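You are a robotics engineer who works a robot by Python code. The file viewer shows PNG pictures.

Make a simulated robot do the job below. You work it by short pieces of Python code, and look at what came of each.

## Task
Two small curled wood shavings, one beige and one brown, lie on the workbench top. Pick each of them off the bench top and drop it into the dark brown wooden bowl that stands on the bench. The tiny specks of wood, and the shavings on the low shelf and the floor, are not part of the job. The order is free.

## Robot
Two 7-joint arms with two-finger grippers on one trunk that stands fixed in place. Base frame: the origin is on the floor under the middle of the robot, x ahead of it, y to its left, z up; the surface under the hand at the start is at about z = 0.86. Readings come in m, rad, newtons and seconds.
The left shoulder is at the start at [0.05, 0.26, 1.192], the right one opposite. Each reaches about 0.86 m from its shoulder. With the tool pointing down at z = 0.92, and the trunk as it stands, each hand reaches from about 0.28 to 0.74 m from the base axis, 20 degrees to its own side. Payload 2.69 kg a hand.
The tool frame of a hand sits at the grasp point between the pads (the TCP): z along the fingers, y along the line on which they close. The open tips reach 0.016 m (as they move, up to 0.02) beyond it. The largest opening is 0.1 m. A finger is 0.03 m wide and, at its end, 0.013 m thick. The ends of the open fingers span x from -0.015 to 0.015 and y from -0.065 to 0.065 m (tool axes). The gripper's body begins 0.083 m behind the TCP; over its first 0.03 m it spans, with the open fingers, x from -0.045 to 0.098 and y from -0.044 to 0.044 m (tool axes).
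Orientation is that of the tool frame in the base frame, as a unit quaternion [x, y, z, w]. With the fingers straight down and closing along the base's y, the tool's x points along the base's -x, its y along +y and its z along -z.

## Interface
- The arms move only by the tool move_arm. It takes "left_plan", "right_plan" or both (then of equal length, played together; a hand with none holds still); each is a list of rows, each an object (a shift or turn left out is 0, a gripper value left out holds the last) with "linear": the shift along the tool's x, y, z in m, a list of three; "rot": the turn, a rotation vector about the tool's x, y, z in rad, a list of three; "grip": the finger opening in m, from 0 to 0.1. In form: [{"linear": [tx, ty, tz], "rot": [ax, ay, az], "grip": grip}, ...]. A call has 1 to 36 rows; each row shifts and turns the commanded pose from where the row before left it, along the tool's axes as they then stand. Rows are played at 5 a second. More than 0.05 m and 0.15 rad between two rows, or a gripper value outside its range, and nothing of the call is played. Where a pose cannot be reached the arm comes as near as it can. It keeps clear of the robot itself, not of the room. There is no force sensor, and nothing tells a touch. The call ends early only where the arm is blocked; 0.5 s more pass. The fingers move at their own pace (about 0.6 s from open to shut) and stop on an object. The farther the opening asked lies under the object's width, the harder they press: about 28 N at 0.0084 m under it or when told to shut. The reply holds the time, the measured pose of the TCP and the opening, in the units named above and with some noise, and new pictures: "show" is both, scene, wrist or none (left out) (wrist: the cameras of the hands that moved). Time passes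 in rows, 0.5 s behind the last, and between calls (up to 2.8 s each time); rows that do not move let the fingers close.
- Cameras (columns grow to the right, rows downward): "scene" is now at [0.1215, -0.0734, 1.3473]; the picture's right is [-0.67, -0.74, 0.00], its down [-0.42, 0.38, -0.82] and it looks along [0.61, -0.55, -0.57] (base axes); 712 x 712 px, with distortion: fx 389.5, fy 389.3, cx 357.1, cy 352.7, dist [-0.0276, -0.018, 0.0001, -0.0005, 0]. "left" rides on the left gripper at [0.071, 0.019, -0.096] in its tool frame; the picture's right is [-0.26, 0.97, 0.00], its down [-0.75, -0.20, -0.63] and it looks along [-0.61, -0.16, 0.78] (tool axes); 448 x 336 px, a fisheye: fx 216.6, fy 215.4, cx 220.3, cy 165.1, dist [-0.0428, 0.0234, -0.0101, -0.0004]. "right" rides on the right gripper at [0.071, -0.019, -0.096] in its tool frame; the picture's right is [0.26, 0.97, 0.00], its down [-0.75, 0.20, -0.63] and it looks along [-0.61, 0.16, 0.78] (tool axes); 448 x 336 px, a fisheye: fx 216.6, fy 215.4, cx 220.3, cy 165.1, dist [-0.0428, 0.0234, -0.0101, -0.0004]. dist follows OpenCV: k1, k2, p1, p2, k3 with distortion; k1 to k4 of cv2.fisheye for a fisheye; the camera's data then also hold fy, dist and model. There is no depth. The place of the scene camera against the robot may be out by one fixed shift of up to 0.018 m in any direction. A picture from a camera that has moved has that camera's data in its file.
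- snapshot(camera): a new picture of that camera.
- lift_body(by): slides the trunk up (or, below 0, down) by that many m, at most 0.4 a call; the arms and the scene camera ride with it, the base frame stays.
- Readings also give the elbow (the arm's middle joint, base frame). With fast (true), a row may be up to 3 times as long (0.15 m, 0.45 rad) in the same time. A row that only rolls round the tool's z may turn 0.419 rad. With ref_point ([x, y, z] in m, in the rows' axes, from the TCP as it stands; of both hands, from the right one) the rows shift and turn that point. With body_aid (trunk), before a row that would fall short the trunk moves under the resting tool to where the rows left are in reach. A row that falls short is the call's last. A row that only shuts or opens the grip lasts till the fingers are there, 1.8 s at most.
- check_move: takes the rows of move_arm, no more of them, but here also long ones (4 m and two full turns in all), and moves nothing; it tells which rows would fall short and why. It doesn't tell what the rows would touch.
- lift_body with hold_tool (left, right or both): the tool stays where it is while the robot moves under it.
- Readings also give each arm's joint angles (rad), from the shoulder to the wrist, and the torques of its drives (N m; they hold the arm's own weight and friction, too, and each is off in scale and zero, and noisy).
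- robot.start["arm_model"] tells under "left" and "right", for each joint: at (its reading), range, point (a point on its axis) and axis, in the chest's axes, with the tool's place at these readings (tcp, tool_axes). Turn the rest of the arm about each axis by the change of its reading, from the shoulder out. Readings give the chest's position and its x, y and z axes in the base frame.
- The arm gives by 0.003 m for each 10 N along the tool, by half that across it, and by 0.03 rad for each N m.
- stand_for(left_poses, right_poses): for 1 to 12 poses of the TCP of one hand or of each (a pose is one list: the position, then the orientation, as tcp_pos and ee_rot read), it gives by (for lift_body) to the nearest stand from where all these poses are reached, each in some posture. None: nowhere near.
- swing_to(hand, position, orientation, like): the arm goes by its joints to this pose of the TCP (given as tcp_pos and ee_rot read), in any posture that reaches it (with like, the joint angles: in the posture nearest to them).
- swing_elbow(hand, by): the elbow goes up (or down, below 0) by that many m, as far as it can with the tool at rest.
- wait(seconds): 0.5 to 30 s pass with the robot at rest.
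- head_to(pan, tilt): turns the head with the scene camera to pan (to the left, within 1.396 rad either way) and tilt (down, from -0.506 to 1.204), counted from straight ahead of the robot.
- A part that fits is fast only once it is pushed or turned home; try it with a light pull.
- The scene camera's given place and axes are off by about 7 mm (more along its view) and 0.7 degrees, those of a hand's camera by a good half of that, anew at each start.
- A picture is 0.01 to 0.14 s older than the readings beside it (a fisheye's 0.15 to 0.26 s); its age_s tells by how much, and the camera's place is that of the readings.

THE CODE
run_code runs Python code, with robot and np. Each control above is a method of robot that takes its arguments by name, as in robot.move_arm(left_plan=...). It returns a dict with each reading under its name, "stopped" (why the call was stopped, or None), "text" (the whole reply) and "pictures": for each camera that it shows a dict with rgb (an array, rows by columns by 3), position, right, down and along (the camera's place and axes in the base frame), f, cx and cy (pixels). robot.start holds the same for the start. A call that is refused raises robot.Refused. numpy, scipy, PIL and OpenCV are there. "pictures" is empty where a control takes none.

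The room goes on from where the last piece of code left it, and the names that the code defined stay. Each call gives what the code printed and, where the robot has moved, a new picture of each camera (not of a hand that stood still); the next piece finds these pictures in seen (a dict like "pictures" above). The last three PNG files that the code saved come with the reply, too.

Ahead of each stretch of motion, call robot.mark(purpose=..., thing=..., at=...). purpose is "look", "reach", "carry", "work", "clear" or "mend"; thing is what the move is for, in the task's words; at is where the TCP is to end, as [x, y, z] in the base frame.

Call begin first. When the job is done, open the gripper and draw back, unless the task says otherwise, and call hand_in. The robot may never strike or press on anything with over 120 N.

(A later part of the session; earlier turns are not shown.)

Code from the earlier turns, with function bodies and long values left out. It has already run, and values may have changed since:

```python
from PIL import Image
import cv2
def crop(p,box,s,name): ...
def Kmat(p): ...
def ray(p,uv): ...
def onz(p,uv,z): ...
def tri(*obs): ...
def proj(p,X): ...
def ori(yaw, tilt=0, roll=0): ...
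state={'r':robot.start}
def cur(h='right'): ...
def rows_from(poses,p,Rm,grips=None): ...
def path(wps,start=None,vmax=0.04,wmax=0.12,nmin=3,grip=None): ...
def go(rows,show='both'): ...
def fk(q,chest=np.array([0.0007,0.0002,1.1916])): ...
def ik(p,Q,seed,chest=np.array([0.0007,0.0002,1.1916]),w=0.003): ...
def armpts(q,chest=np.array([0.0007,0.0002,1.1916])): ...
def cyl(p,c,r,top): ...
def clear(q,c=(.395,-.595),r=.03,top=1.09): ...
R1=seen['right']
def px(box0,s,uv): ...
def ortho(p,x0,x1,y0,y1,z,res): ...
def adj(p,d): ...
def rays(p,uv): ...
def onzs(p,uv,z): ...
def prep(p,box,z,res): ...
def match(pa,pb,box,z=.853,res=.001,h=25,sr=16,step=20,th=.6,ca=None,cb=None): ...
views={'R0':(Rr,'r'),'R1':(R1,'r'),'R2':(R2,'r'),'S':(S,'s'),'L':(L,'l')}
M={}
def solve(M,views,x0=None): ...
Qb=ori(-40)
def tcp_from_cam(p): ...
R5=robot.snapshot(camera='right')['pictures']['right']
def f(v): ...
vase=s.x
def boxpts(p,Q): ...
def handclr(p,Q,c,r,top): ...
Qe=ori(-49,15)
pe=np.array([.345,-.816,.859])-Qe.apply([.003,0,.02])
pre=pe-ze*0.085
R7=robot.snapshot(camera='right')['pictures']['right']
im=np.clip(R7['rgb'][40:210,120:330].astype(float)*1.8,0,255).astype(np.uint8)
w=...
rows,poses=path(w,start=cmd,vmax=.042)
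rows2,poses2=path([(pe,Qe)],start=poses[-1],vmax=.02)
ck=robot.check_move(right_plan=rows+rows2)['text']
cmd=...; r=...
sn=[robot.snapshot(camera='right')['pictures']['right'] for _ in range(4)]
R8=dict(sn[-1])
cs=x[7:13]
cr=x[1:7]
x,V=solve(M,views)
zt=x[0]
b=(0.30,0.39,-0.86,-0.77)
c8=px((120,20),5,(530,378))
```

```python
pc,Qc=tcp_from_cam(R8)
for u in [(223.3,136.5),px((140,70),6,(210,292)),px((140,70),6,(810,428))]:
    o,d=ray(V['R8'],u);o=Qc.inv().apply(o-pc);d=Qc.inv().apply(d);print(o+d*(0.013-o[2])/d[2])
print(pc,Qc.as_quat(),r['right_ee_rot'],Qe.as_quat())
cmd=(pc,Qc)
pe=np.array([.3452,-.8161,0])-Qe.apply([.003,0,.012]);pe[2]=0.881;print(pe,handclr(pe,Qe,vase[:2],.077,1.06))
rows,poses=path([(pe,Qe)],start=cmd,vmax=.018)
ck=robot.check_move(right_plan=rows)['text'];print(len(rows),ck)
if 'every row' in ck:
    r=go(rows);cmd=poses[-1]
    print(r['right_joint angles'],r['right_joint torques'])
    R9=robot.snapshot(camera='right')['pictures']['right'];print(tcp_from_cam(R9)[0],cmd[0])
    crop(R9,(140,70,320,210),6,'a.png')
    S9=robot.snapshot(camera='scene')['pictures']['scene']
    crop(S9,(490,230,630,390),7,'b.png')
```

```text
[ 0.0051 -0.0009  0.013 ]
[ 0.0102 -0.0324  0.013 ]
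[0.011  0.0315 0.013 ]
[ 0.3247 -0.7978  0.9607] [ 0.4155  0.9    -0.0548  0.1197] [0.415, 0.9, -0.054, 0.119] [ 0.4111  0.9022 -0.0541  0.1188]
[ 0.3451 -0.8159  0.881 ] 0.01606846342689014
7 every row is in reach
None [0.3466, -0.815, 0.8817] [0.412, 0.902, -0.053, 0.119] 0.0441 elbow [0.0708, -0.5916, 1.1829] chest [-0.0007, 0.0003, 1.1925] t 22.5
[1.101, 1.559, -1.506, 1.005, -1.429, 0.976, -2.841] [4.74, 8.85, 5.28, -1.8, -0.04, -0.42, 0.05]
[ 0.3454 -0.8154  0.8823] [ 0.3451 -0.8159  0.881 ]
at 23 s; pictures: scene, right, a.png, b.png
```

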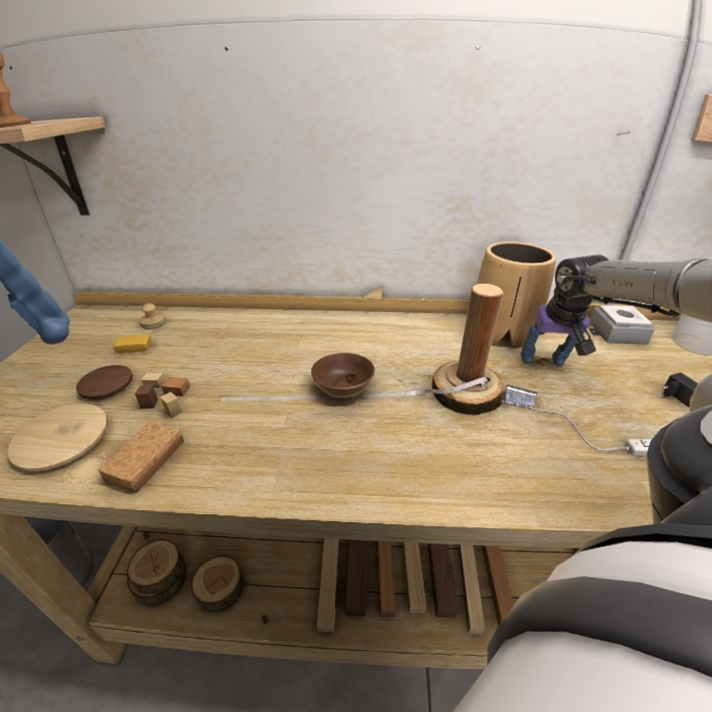

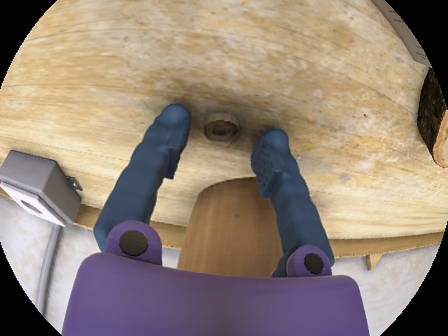

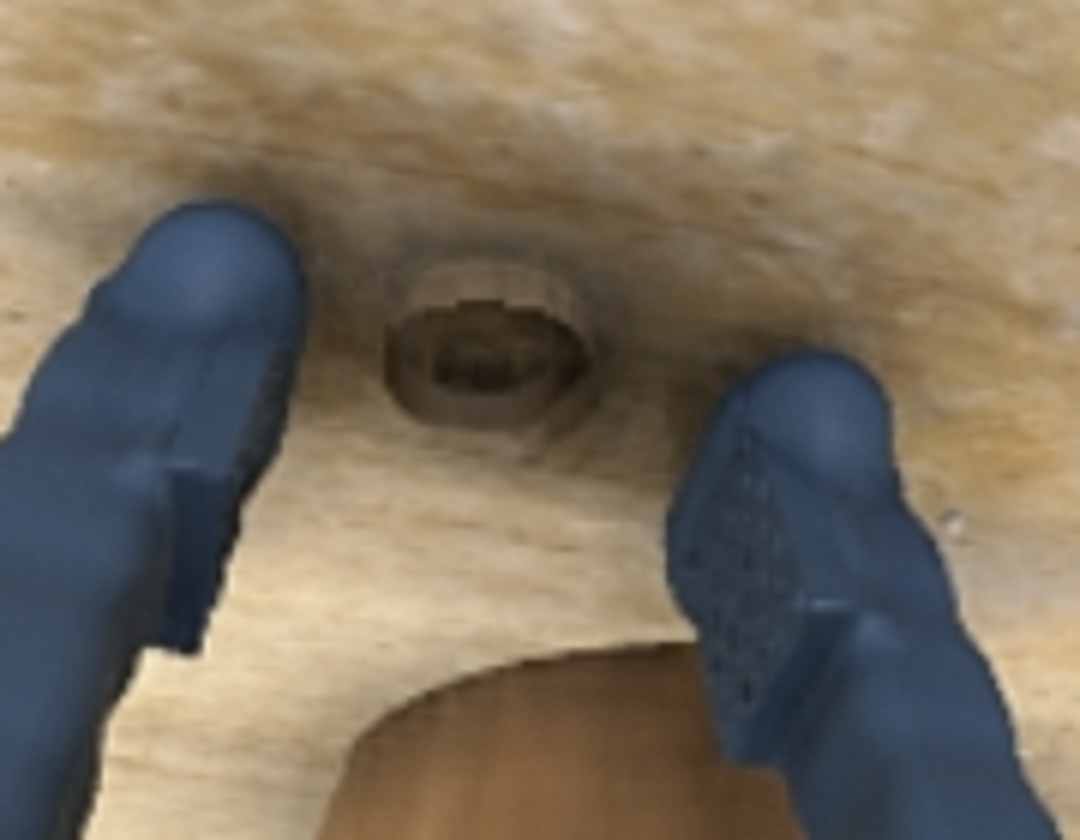

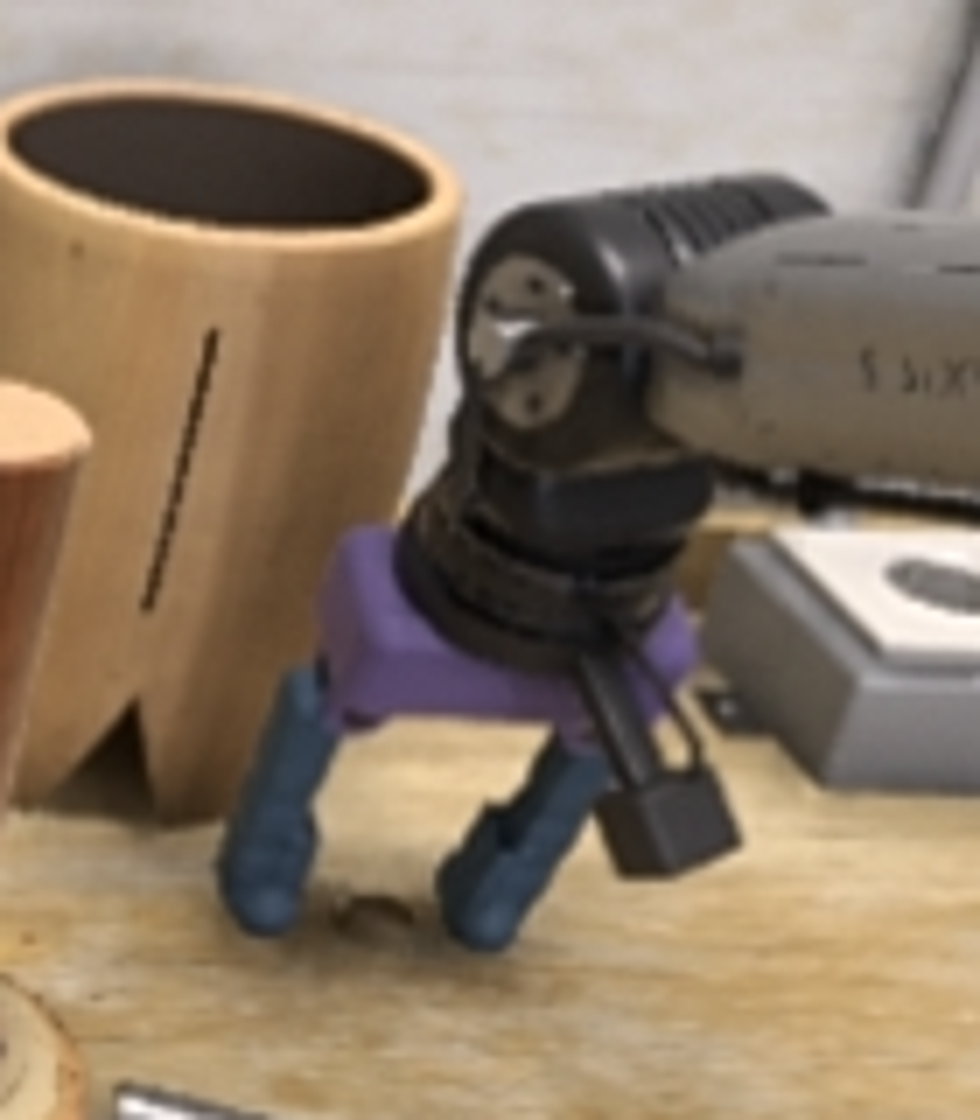

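```python
views['R9']=(R9,'r');cs=x[7:13];cr=x[1:7]
M['R8','R9']=match(R8,R9,(0.15,0.55,-1.0,-0.6),z=zt,res=.0006,h=22,sr=12,step=16,ca=cr,cb=cr);print(len(M['R8','R9']))
x,V=solve(M,views);zt=x[0]
p9,Q9=tcp_from_cam(R9)
c9=px((140,70),6,(492,345))
X,e=tri((V['R8'],c8),(V['R9'],c9),(V['S'],(542.8,360.7)));print(X,e,Q9.inv().apply(X-p9))
X=onz(V['R9'],c9,zt+.004);print(X,Q9.inv().apply(X-p9))
Sa=adj(S9,x[7:13])
for u1,u2 in [((210,292),(487,915)),((810,428),(266,900))]:
    X,e=tri((V['R9'],px((140,70),6,u1)),(Sa,px((490,230),7,u2)));print(X,e,Q9.inv().apply(X-p9))
crop(R1,(100,90,160,150),14,'a.png');crop(R1,(278,130,338,190),14,'b.png')
```

```text
226
z 0.8564 +- 0.0017 rms 0.3966754912189926
r [ 2.9057 -1.1545 -6.5635 -1.9193  3.9822 -6.0705] [0.8242 0.9832 0.9402 0.7961 1.3591 1.2611] 
s [10.6505  1.2061 -1.2076  4.2224 13.3715 -2.2641] 
l [-0.5573  0.9755 -8.6459 -1.0077 -0.6519  2.5734]
[ 0.3458 -0.8173  0.8598] [0.0003, 0.0006, 0.0007] [ 0.0042 -0.001   0.0222]
[ 0.3447 -0.817   0.8604] [ 0.005  -0.0016  0.0213]
[ 0.319  -0.8333  0.8675] [0.0006, 0.0006] [ 0.0075 -0.0317  0.0133]
[ 0.3683 -0.7902  0.8671] [0.0009, 0.0009] [0.0079 0.0338 0.0137]
at 23 s; pictures: a.png, b.png
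```

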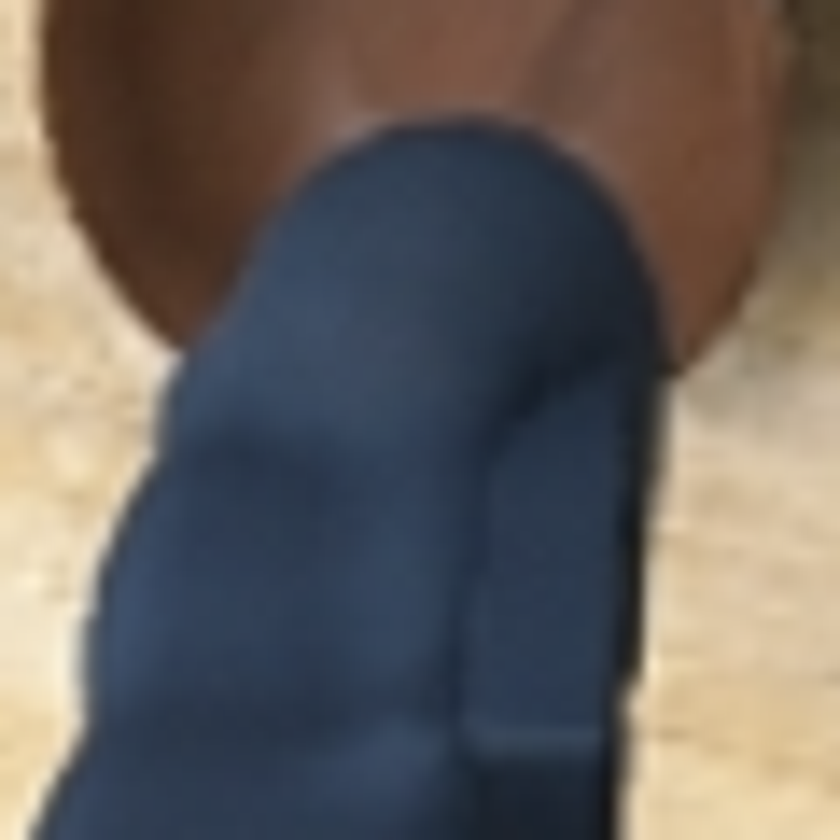

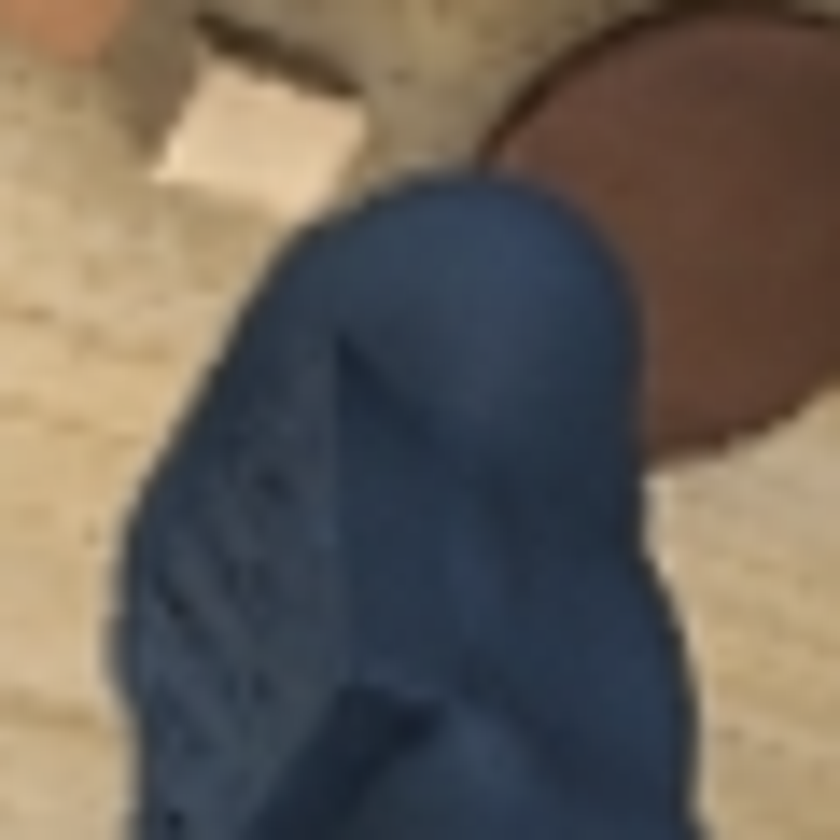

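```python
d=Qe.inv().apply([0,0,-0.0018])+[0,-0.0015,0]
rows=[{'linear':d.tolist(),'grip':0.035},{'linear':[0,0,0],'grip':0.027},{'grip':0.017}]
r=go(rows);cmd=(cmd[0]+Qe.apply(d),Qe)
print(r['right_joint torques'])
R10=robot.snapshot(camera='right')['pictures']['right']; print(tcp_from_cam(R10)[0],cmd[0])
crop(R10,(140,70,320,210),6,'a.png')
```

```text
None [0.3452, -0.8162, 0.8844] [0.41, 0.903, -0.052, 0.117] 0.0174 elbow [0.0736, -0.5888, 1.1829] chest [-0.001, 0.0013, 1.192] t 23.5
[3.35, 7.49, 3.32, -1.23, -0.07, -0.26, -0.02]
[ 0.345  -0.8148  0.8858] [ 0.3439 -0.8169  0.8792]
at 23 s; pictures: scene, right, a.png
```

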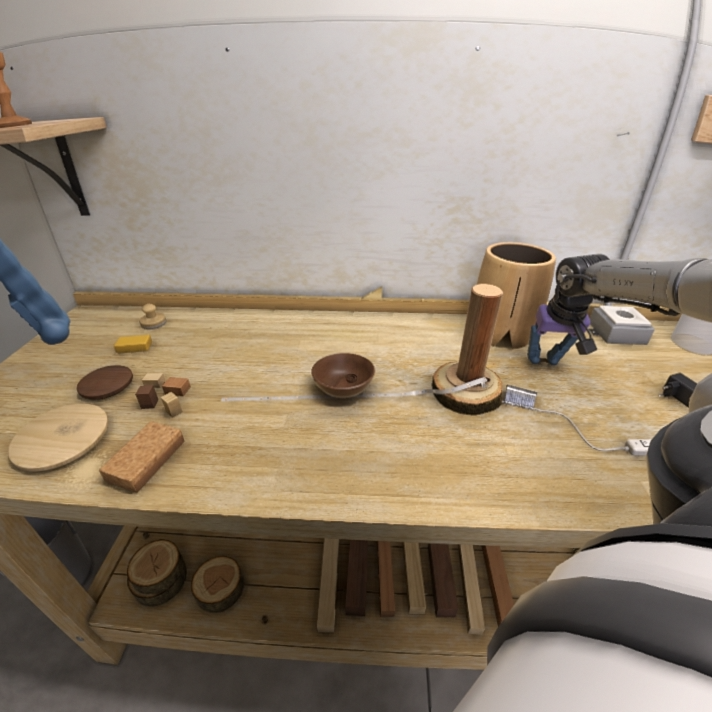

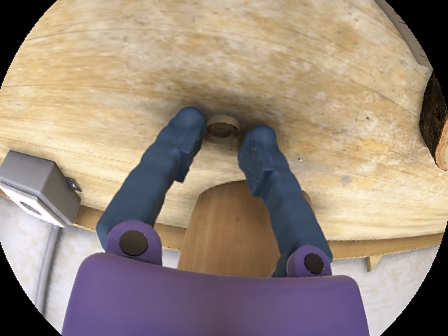

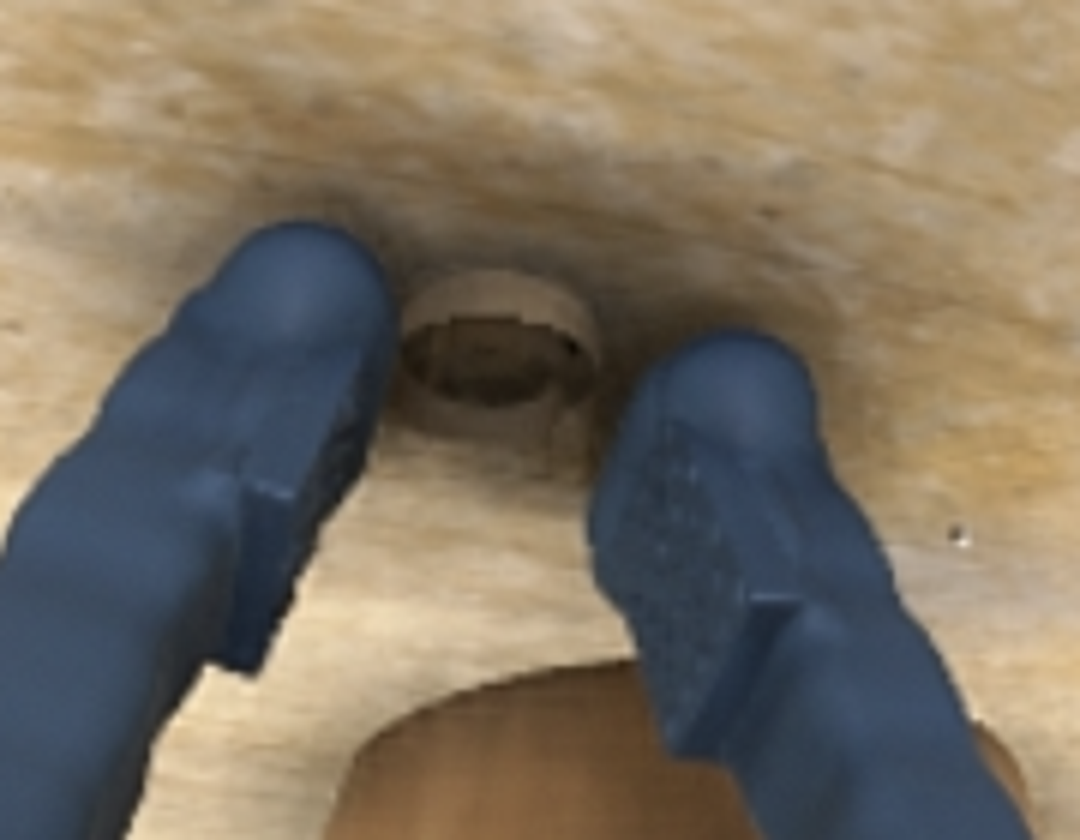

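```python
R11=robot.snapshot(camera='right')['pictures']['right']; print(tcp_from_cam(R11)[0],tcp_from_cam(R11)[1].as_quat(),R11['age_s'],R10['age_s'])
crop(R11,(170,90,290,190),9,'a.png')
crop(R5,(170,90,290,190),9,'c.png')
S11=robot.snapshot(camera='scene')['pictures']['scene']
crop(S11,(515,310,595,380),13,'b.png')
```

```text
[ 0.345  -0.8148  0.8858] [ 0.4106  0.9028 -0.0522  0.1171] 0.235 0.235
at 23 s; pictures: a.png, c.png, b.png
```

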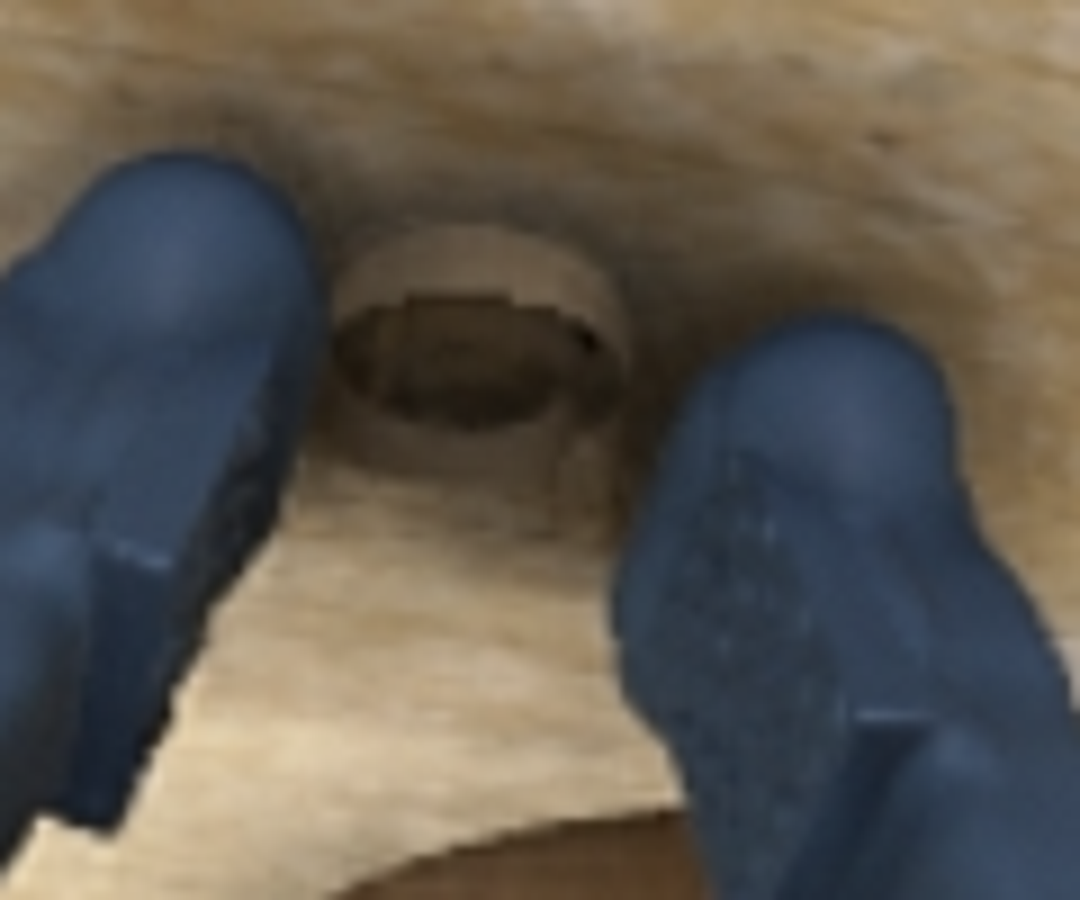

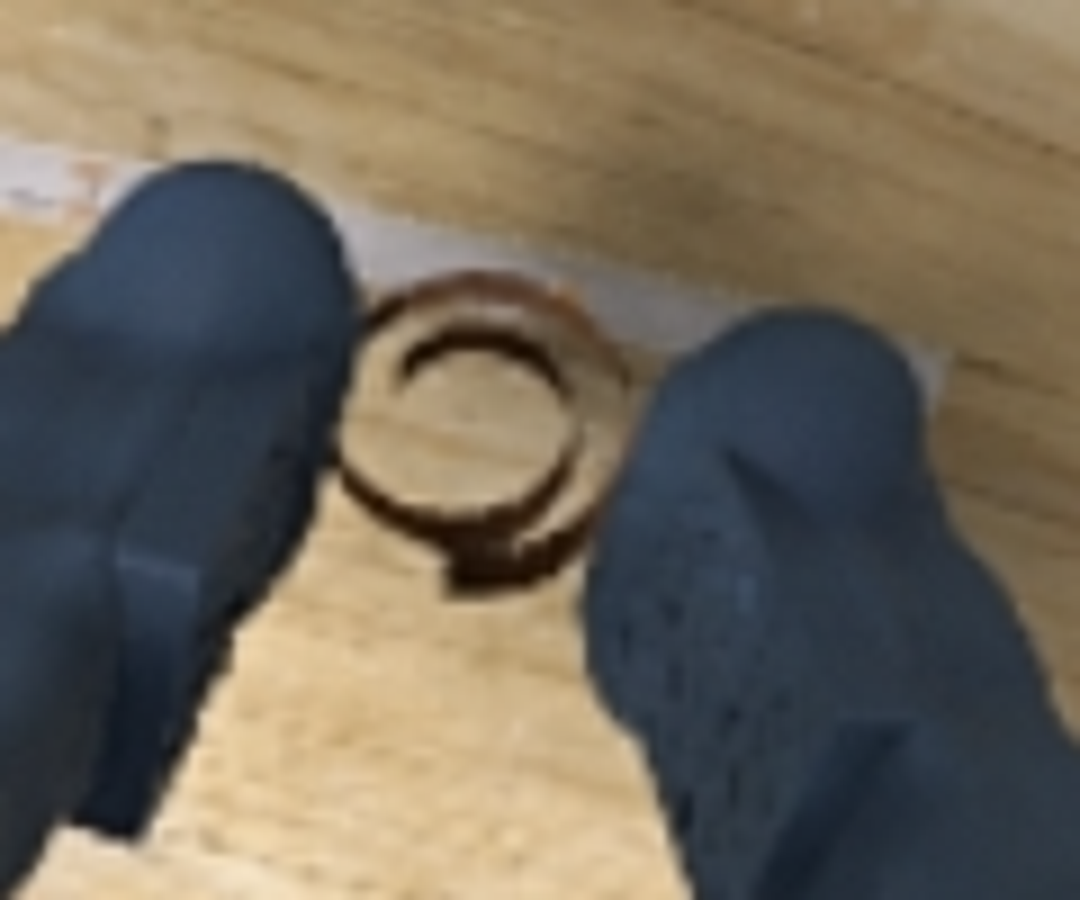

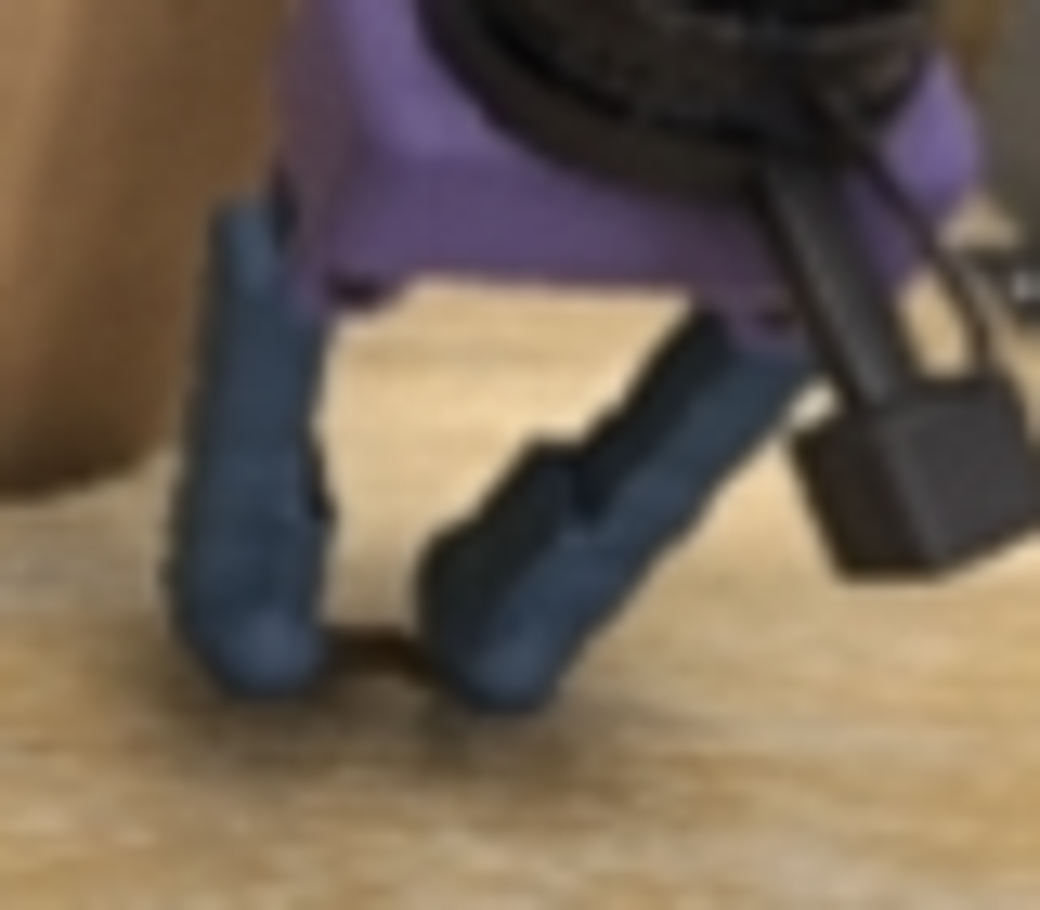

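```python
r=robot.wait(seconds=0.5);state['r']=r
print(r['time'],r['right_tcp_pos'],r['right_ee_rot'],r['right_width'],r['right_joint torques'])
R11=robot.snapshot(camera='right')['pictures']['right']; print(tcp_from_cam(R11)[0])
crop(R11,(170,90,290,190),9,'a.png')
S11=robot.snapshot(camera='scene')['pictures']['scene']
crop(S11,(515,310,595,380),13,'b.png')
```

```text
24.0 [0.3453, -0.8163, 0.8845] [0.41, 0.903, -0.051, 0.117] 0.0174 [3.18, 7.74, 3.28, -1.33, -0.09, -0.09, 0.06]
[ 0.3448 -0.8158  0.8833]
at 24 s; pictures: scene, a.png, b.png
```

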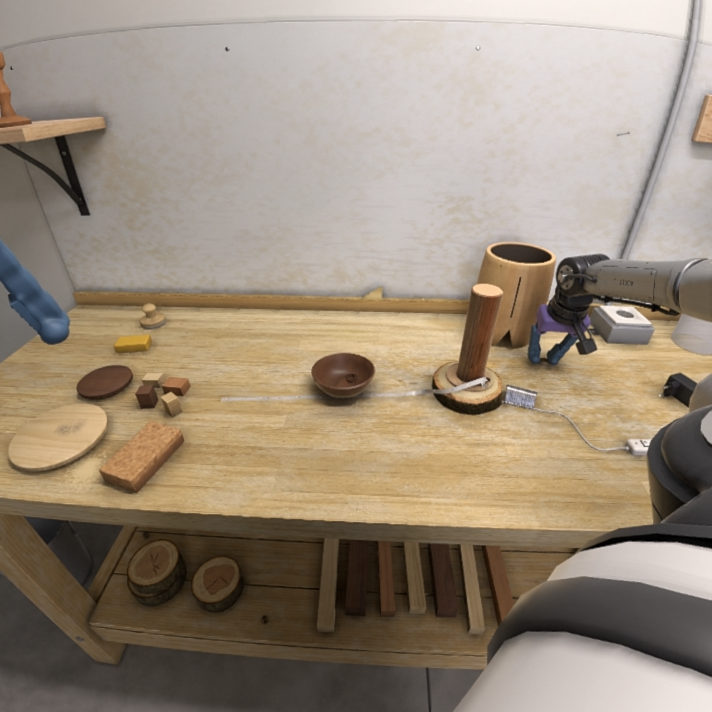

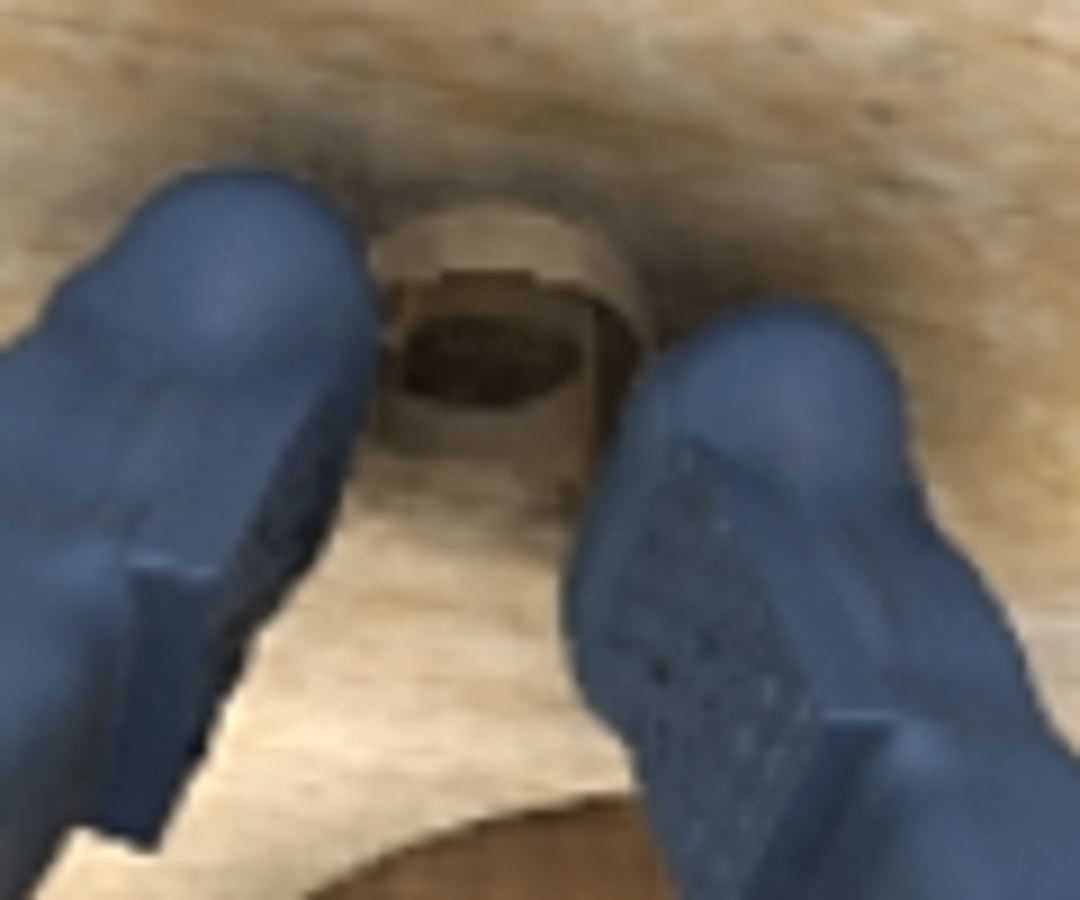

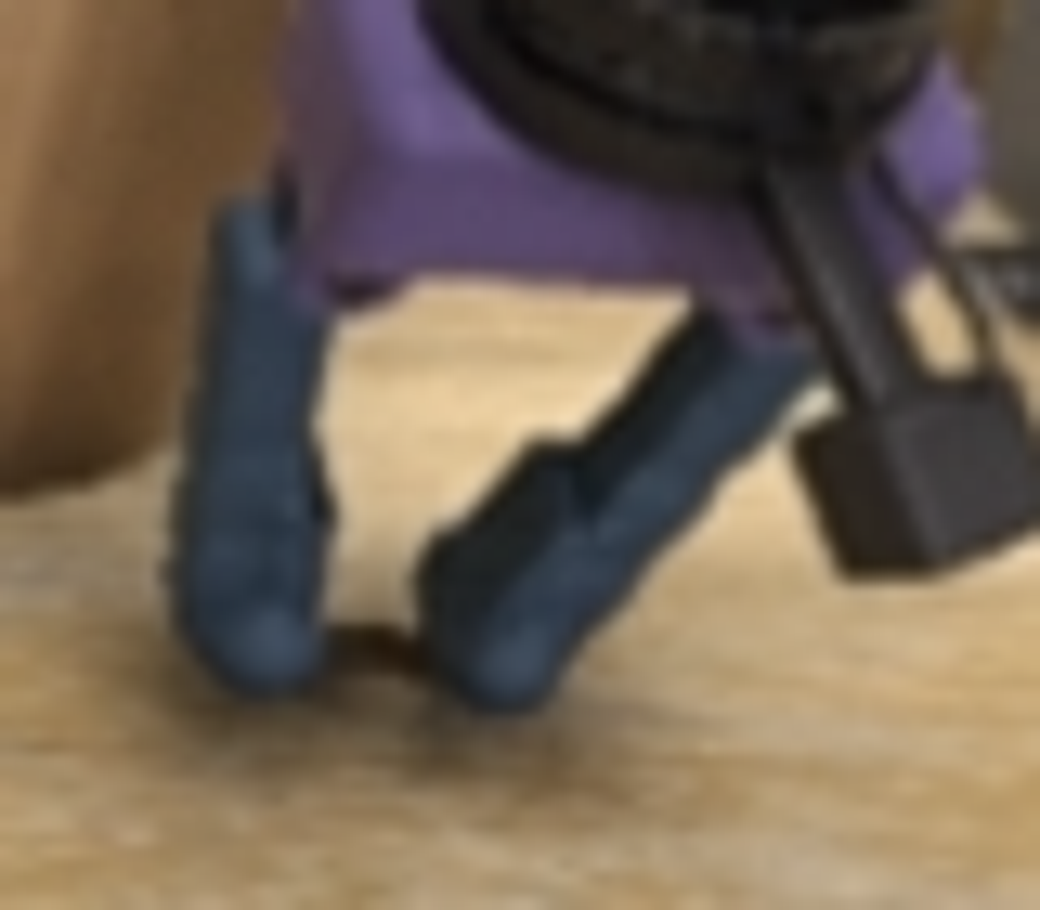

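```python
pm,Qm=cur()
R11a=adj(R11,x[1:7]); off=pm-tcp_from_cam(R11)[0]; R11a['position']=R11a['position']+off
X=onz(R11a,px((170,90),9,(497,345)),zt+.0035);print('curl',X,Qm.inv().apply(X-pm))
print('tail top',onz(R11a,px((170,90),9,(575,520)),zt+.007))
want=X-Qe.apply([.006,0,.013]);want[2]=0.877
dw=want-np.array([0.3452,-0.8166,0.8799]);print(want,dw,Qe.inv().apply(dw))
robot.mark(purpose='mend',thing='beige wood shaving',at=want.tolist())
d=Qe.inv().apply(dw)
r=go([{'grip':0.037},{'linear':d.tolist()},{'linear':[0,0,0]}]);cmd=(want,Qe)
print(r['right_joint torques'])
R12=robot.snapshot(camera='right')['pictures']['right']
crop(R12,(170,90,290,190),9,'a.png')
crop(robot.snapshot(camera='scene')['pictures']['scene'],(515,310,595,380),13,'b.png')
```

```text
curl [ 0.3473 -0.8179  0.8599] [0.0038 0.0004 0.0244]
tail top [ 0.3636 -0.821   0.8634]
[ 0.3489 -0.8197  0.877 ] [ 0.0037 -0.0031 -0.0029] [-0.0039  0.0008  0.004 ]
None [0.3467, -0.8167, 0.8813] [0.409, 0.904, -0.053, 0.115] 0.0366 elbow [0.075, -0.5886, 1.1799] chest [-0.0014, 0.0018, 1.192] t 24.9
[5.13, 6.63, 4.84, -1.18, 0.0, -1.36, 0.09]
at 25 s; pictures: scene, right, a.png, b.png
```

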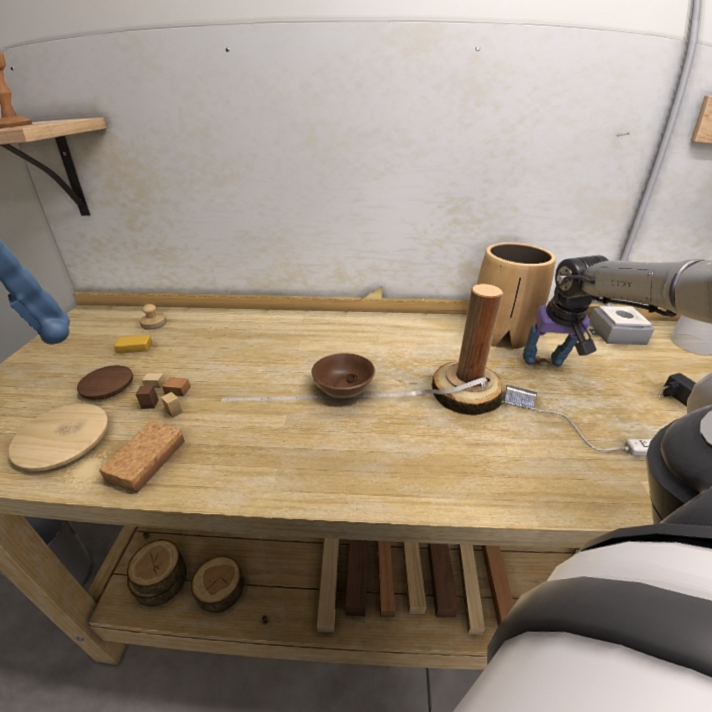

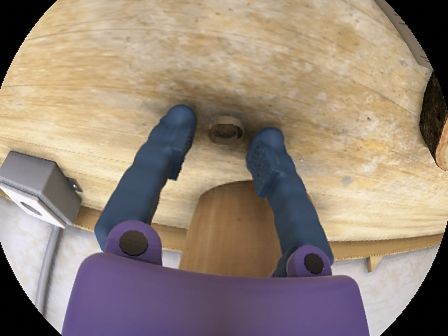

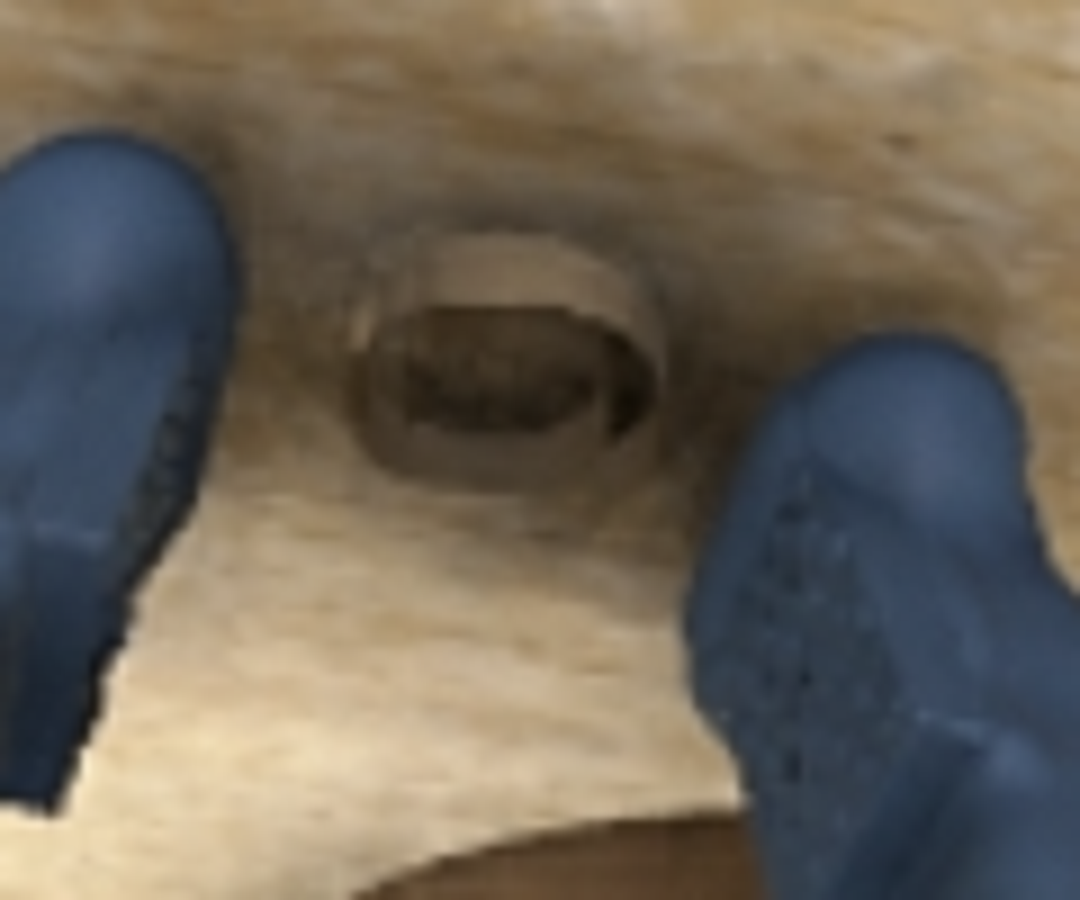

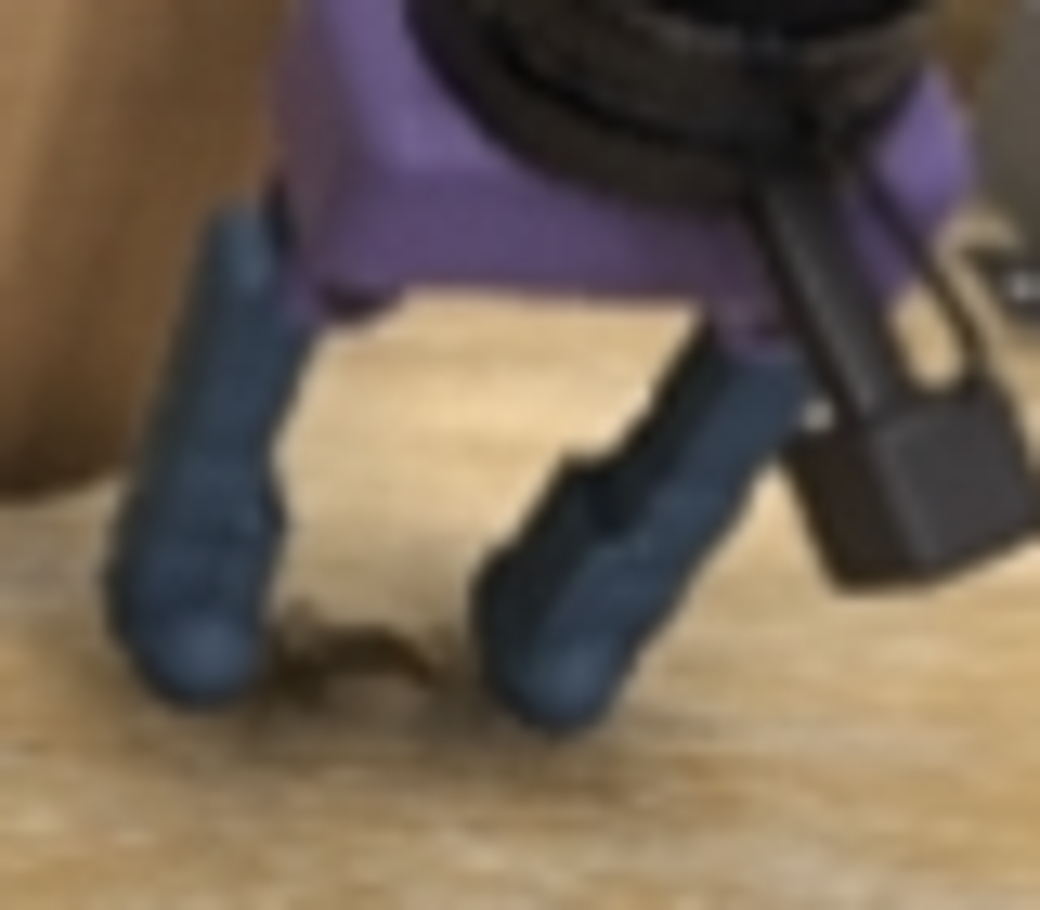

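```python
pm,Qm=cur()
R12a=adj(R12,x[1:7]); off=pm-tcp_from_cam(R12)[0]; R12a['position']=R12a['position']+off
sn=[robot.snapshot(camera='right')['pictures']['right']['rgb'].astype(float) for _ in range(6)]
R12a['rgb']=np.clip(np.mean(sn,0)*1.6,0,255).astype(np.uint8)
b=(0.32,0.38,-0.845,-0.785)
Image.fromarray(ortho(R12a,*b,zt+.007,.00007)[0]).save('a.png')
crop(R12a,(198,105,258,160),16,'b.png')
# shade outline against the fitted model
im=cv2.resize(R12['rgb'],None,fx=2,fy=2,interpolation=cv2.INTER_CUBIC)
t=np.linspace(0,2*np.pi,60)
for z,rr in [(zt,.065),(.893,.072),(.939,.077),(.988,.077)]:
    for u in proj(R12a,np.stack([vase[0]+rr*np.cos(t),vase[1]+rr*np.sin(t),0*t+z],1)): cv2.circle(im,tuple(((u+.5)*2).astype(int).tolist()),1,(0,255,0),-1)
Image.fromarray(im).save('c.png')
Xc=onz(R12a,px((170,90),9,(508,362)),zt+.0035);print(Xc,Qm.inv().apply(Xc-pm))
def cylclr(p,Q):
    L=[[.045*np.cos(a),.045*np.sin(a),zz] for a in np.arange(0,6.28,.1) for zz in (-.083,-.113,-.15,-.18)]+[[xx,yy,zz] for xx in (-.022,.022) for yy in (-.047,.047) for zz in (-.083,-.12)]
    return min(cyl(a,vase[:2],.077,1.06) for a in p+Q.apply(L))
q=np.array(r['right_joint angles'])
for yaw in (-50,-54,-58):
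    for tl in (3,5,7,9):
        Q=ori(yaw,tl);p=Xc-Q.apply([.005,0,.013]);p[2]=.88
        qq,e=ik(p,Q,q)
        rows,_=path([(p,Q)],start=cmd,vmax=.02)
        print(yaw,tl,qq,round(e,4),'cyl',round(cylclr(p,Q),3),'box',round(handclr(p,Q,vase[:2],.077,1.06),3),robot.check_move(right_plan=rows)['text'][:70])
```

```text
[ 0.348  -0.8168  0.8599] [0.0045 0.001  0.0209]
-50 3 [ 0.9174  1.3727 -1.1013  0.6804 -1.5292  1.3061 -2.982 ] 0.0078 cyl 0.005 box 0.0 every row is in reach
-50 5 [ 0.954   1.394  -1.1882  0.7044 -1.4815  1.2566 -2.982 ] 0.003 cyl 0.008 box 0.0 every row is in reach
-50 7 [ 1.1422  1.4271 -1.4834  0.748  -1.3812  1.1786 -2.9725] 0.0 cyl 0.011 box 0.0 every row is in reach
-50 9 [ 1.1304  1.4615 -1.4869  0.8152 -1.39    1.1288 -2.9363] 0.0 cyl 0.014 box 0.001 every row is in reach
-54 3 [ 1.1559  1.3434 -1.4567  0.5865 -1.385   1.2826 -2.982 ] 0.0002 cyl 0.005 box 0.0 every row is in reach
-54 5 [ 1.1579  1.3877 -1.4841  0.674  -1.3813  1.2295 -2.9374] 0.0001 cyl 0.008 box 0.0 every row is in reach
-54 7 [ 1.1456  1.426  -1.4861  0.7506 -1.392   1.1804 -2.8958] 0.0 cyl 0.011 box 0.0 every row is in reach
-54 9 [ 1.1342  1.4599 -1.489   0.8184 -1.4049  1.132  -2.8569] 0.0 cyl 0.014 box 0.0 every row is in reach
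-58 3 [ 1.173   1.3425 -1.4855  0.585  -1.3762  1.28   -2.9122] 0.0001 cyl 0.005 box 0.0 every row is in reach
-58 5 [ 1.1606  1.3868 -1.4868  0.6751 -1.388   1.2309 -2.8635] 0.0001 cyl 0.008 box 0.0 every row is in reach
-58 7 [ 1.149   1.4245 -1.4886  0.7521 -1.4025  1.1831 -2.8197] 0.0 cyl 0.011 box 0.0 every row is in reach
-58 9 [ 1.138   1.4577 -1.4909  0.8203 -1.4194  1.1363 -2.7784] 0.0 cyl 0.014 box 0.0 every row is in reach
at 25 s; pictures: scene, a.png, b.png, c.png
```

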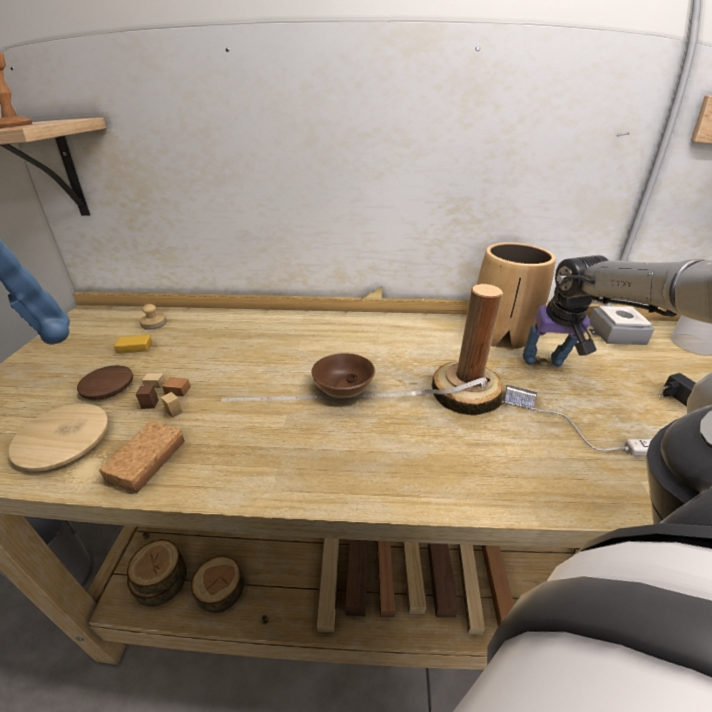

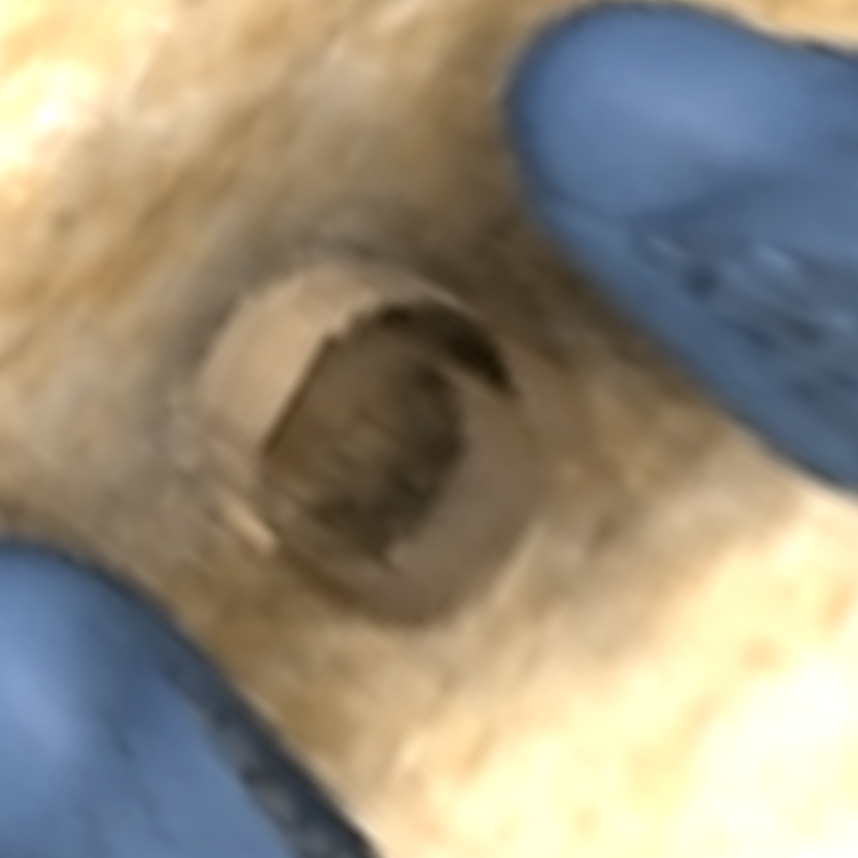

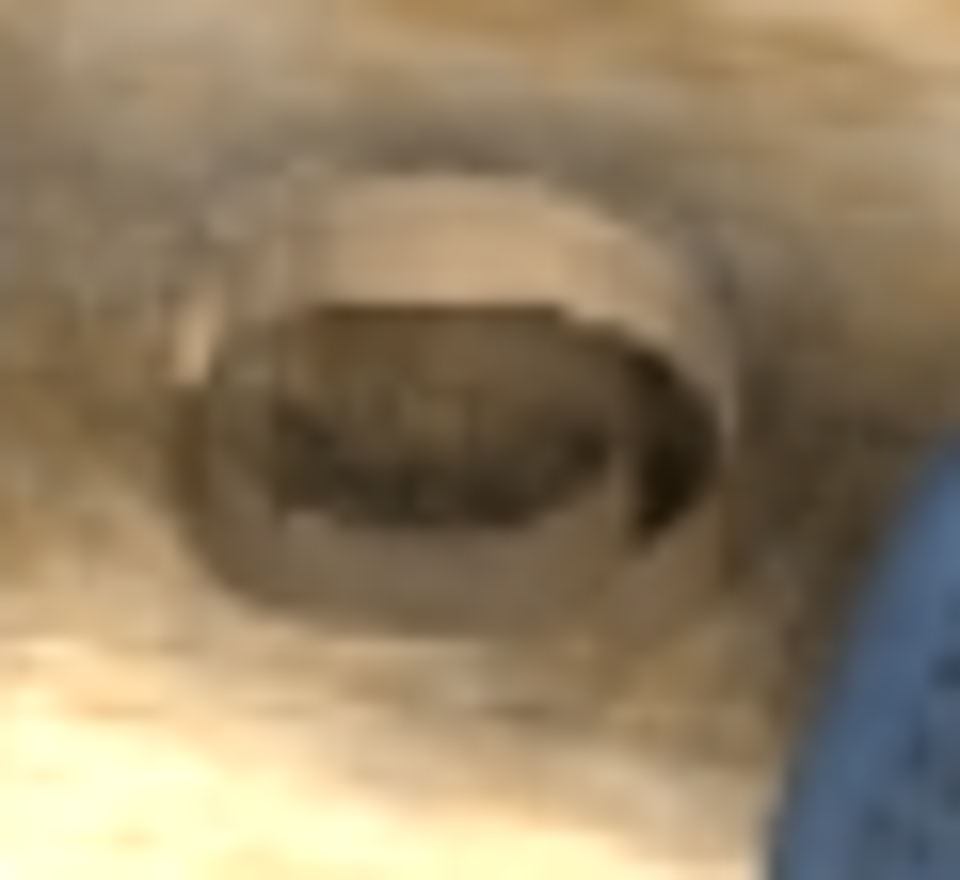

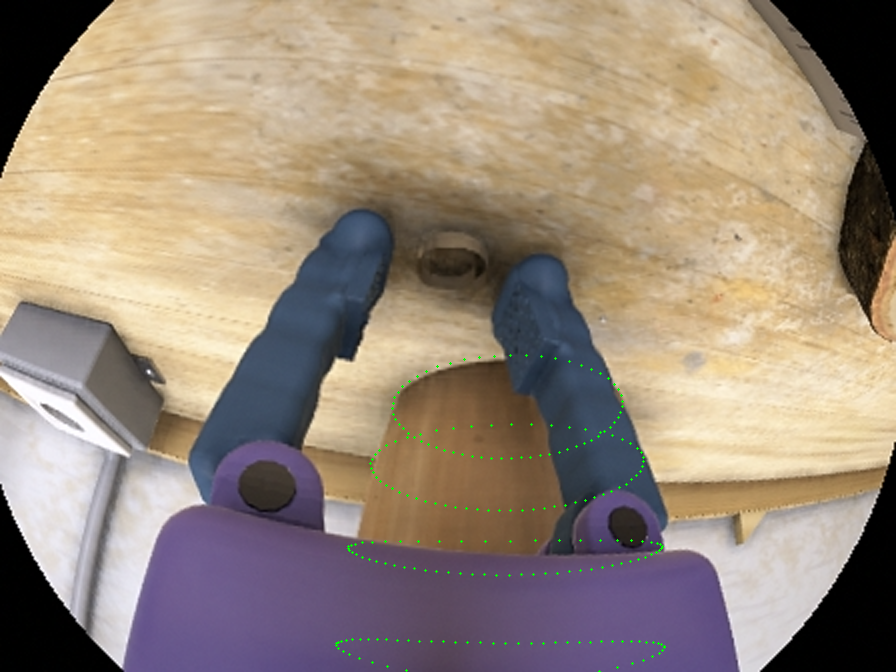

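```python
sL=onz(R12a,px((170,90),9,(105,264)),zt+.0083);sR=onz(R12a,px((170,90),9,(905,452)),zt+.0083)
mid=(sL+sR)/2;low=Qm.inv().apply(mid-pm);print(sL,sR,'low point in tool',low,'curl-low',Qm.inv().apply(np.r_[(Xc-mid)[:2],0]))
Qn=ori(-52,7.5)
xh=Qn.as_matrix()[:,0].copy();xh[2]=0;xh/=np.linalg.norm(xh)
pn=Xc+0.003*xh-Qn.apply(low);pn[2]=0.878;print(pn,cylclr(pn,Qn))
up=np.array([0,0,1.])
pp=[(np.r_[pm[:2],0.885],Qe),((np.r_[pm[:2],0.887]+np.r_[pn[:2],.887])/2,ori(-50.5,11)),(np.r_[pn[:2],0.886],Qn),(np.r_[pn[:2],0.882],Qn),(pn,Qn),(pn,Qn)]
rows=rows_from(pp,cmd[0],cmd[1],[0.041]+[None]*5)
ck=robot.check_move(right_plan=rows)['text'];print(ck)
if 'every row' in ck:
    robot.mark(purpose='mend',thing='beige wood shaving',at=pn.tolist())
    r=go(rows);cmd=(pn,Qn)
    print(r['right_joint torques'],r['right_joint angles'],Qn.as_quat())
    R13=robot.snapshot(camera='right')['pictures']['right']
    crop(R13,(170,90,290,190),9,'a.png')
    crop(robot.snapshot(camera='scene')['pictures']['scene'],(490,230,630,390),7,'b.png')
```

```text
[ 0.3225 -0.8323  0.8647] [ 0.3658 -0.7938  0.8647] low point in tool [0.0084 0.0005 0.015 ] curl-low [-0.0051  0.0005  0.0013]
[ 0.3497 -0.8197  0.878 ] 0.012057481704835532
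every row is in reach
None [0.35, -0.8201, 0.8819] [0.436, 0.898, -0.029, 0.06] 0.0409 elbow [0.1091, -0.5869, 1.1652] chest [-0.0007, 0.0009, 1.1921] t 26.2
[5.04, 6.88, 2.93, -0.63, 0.08, 0.33, 0.14] [1.126, 1.431, -1.466, 0.759, -1.391, 1.166, -2.93] [ 0.4374  0.8969 -0.0287  0.0588]
at 26 s; pictures: scene, right, a.png, b.png
```

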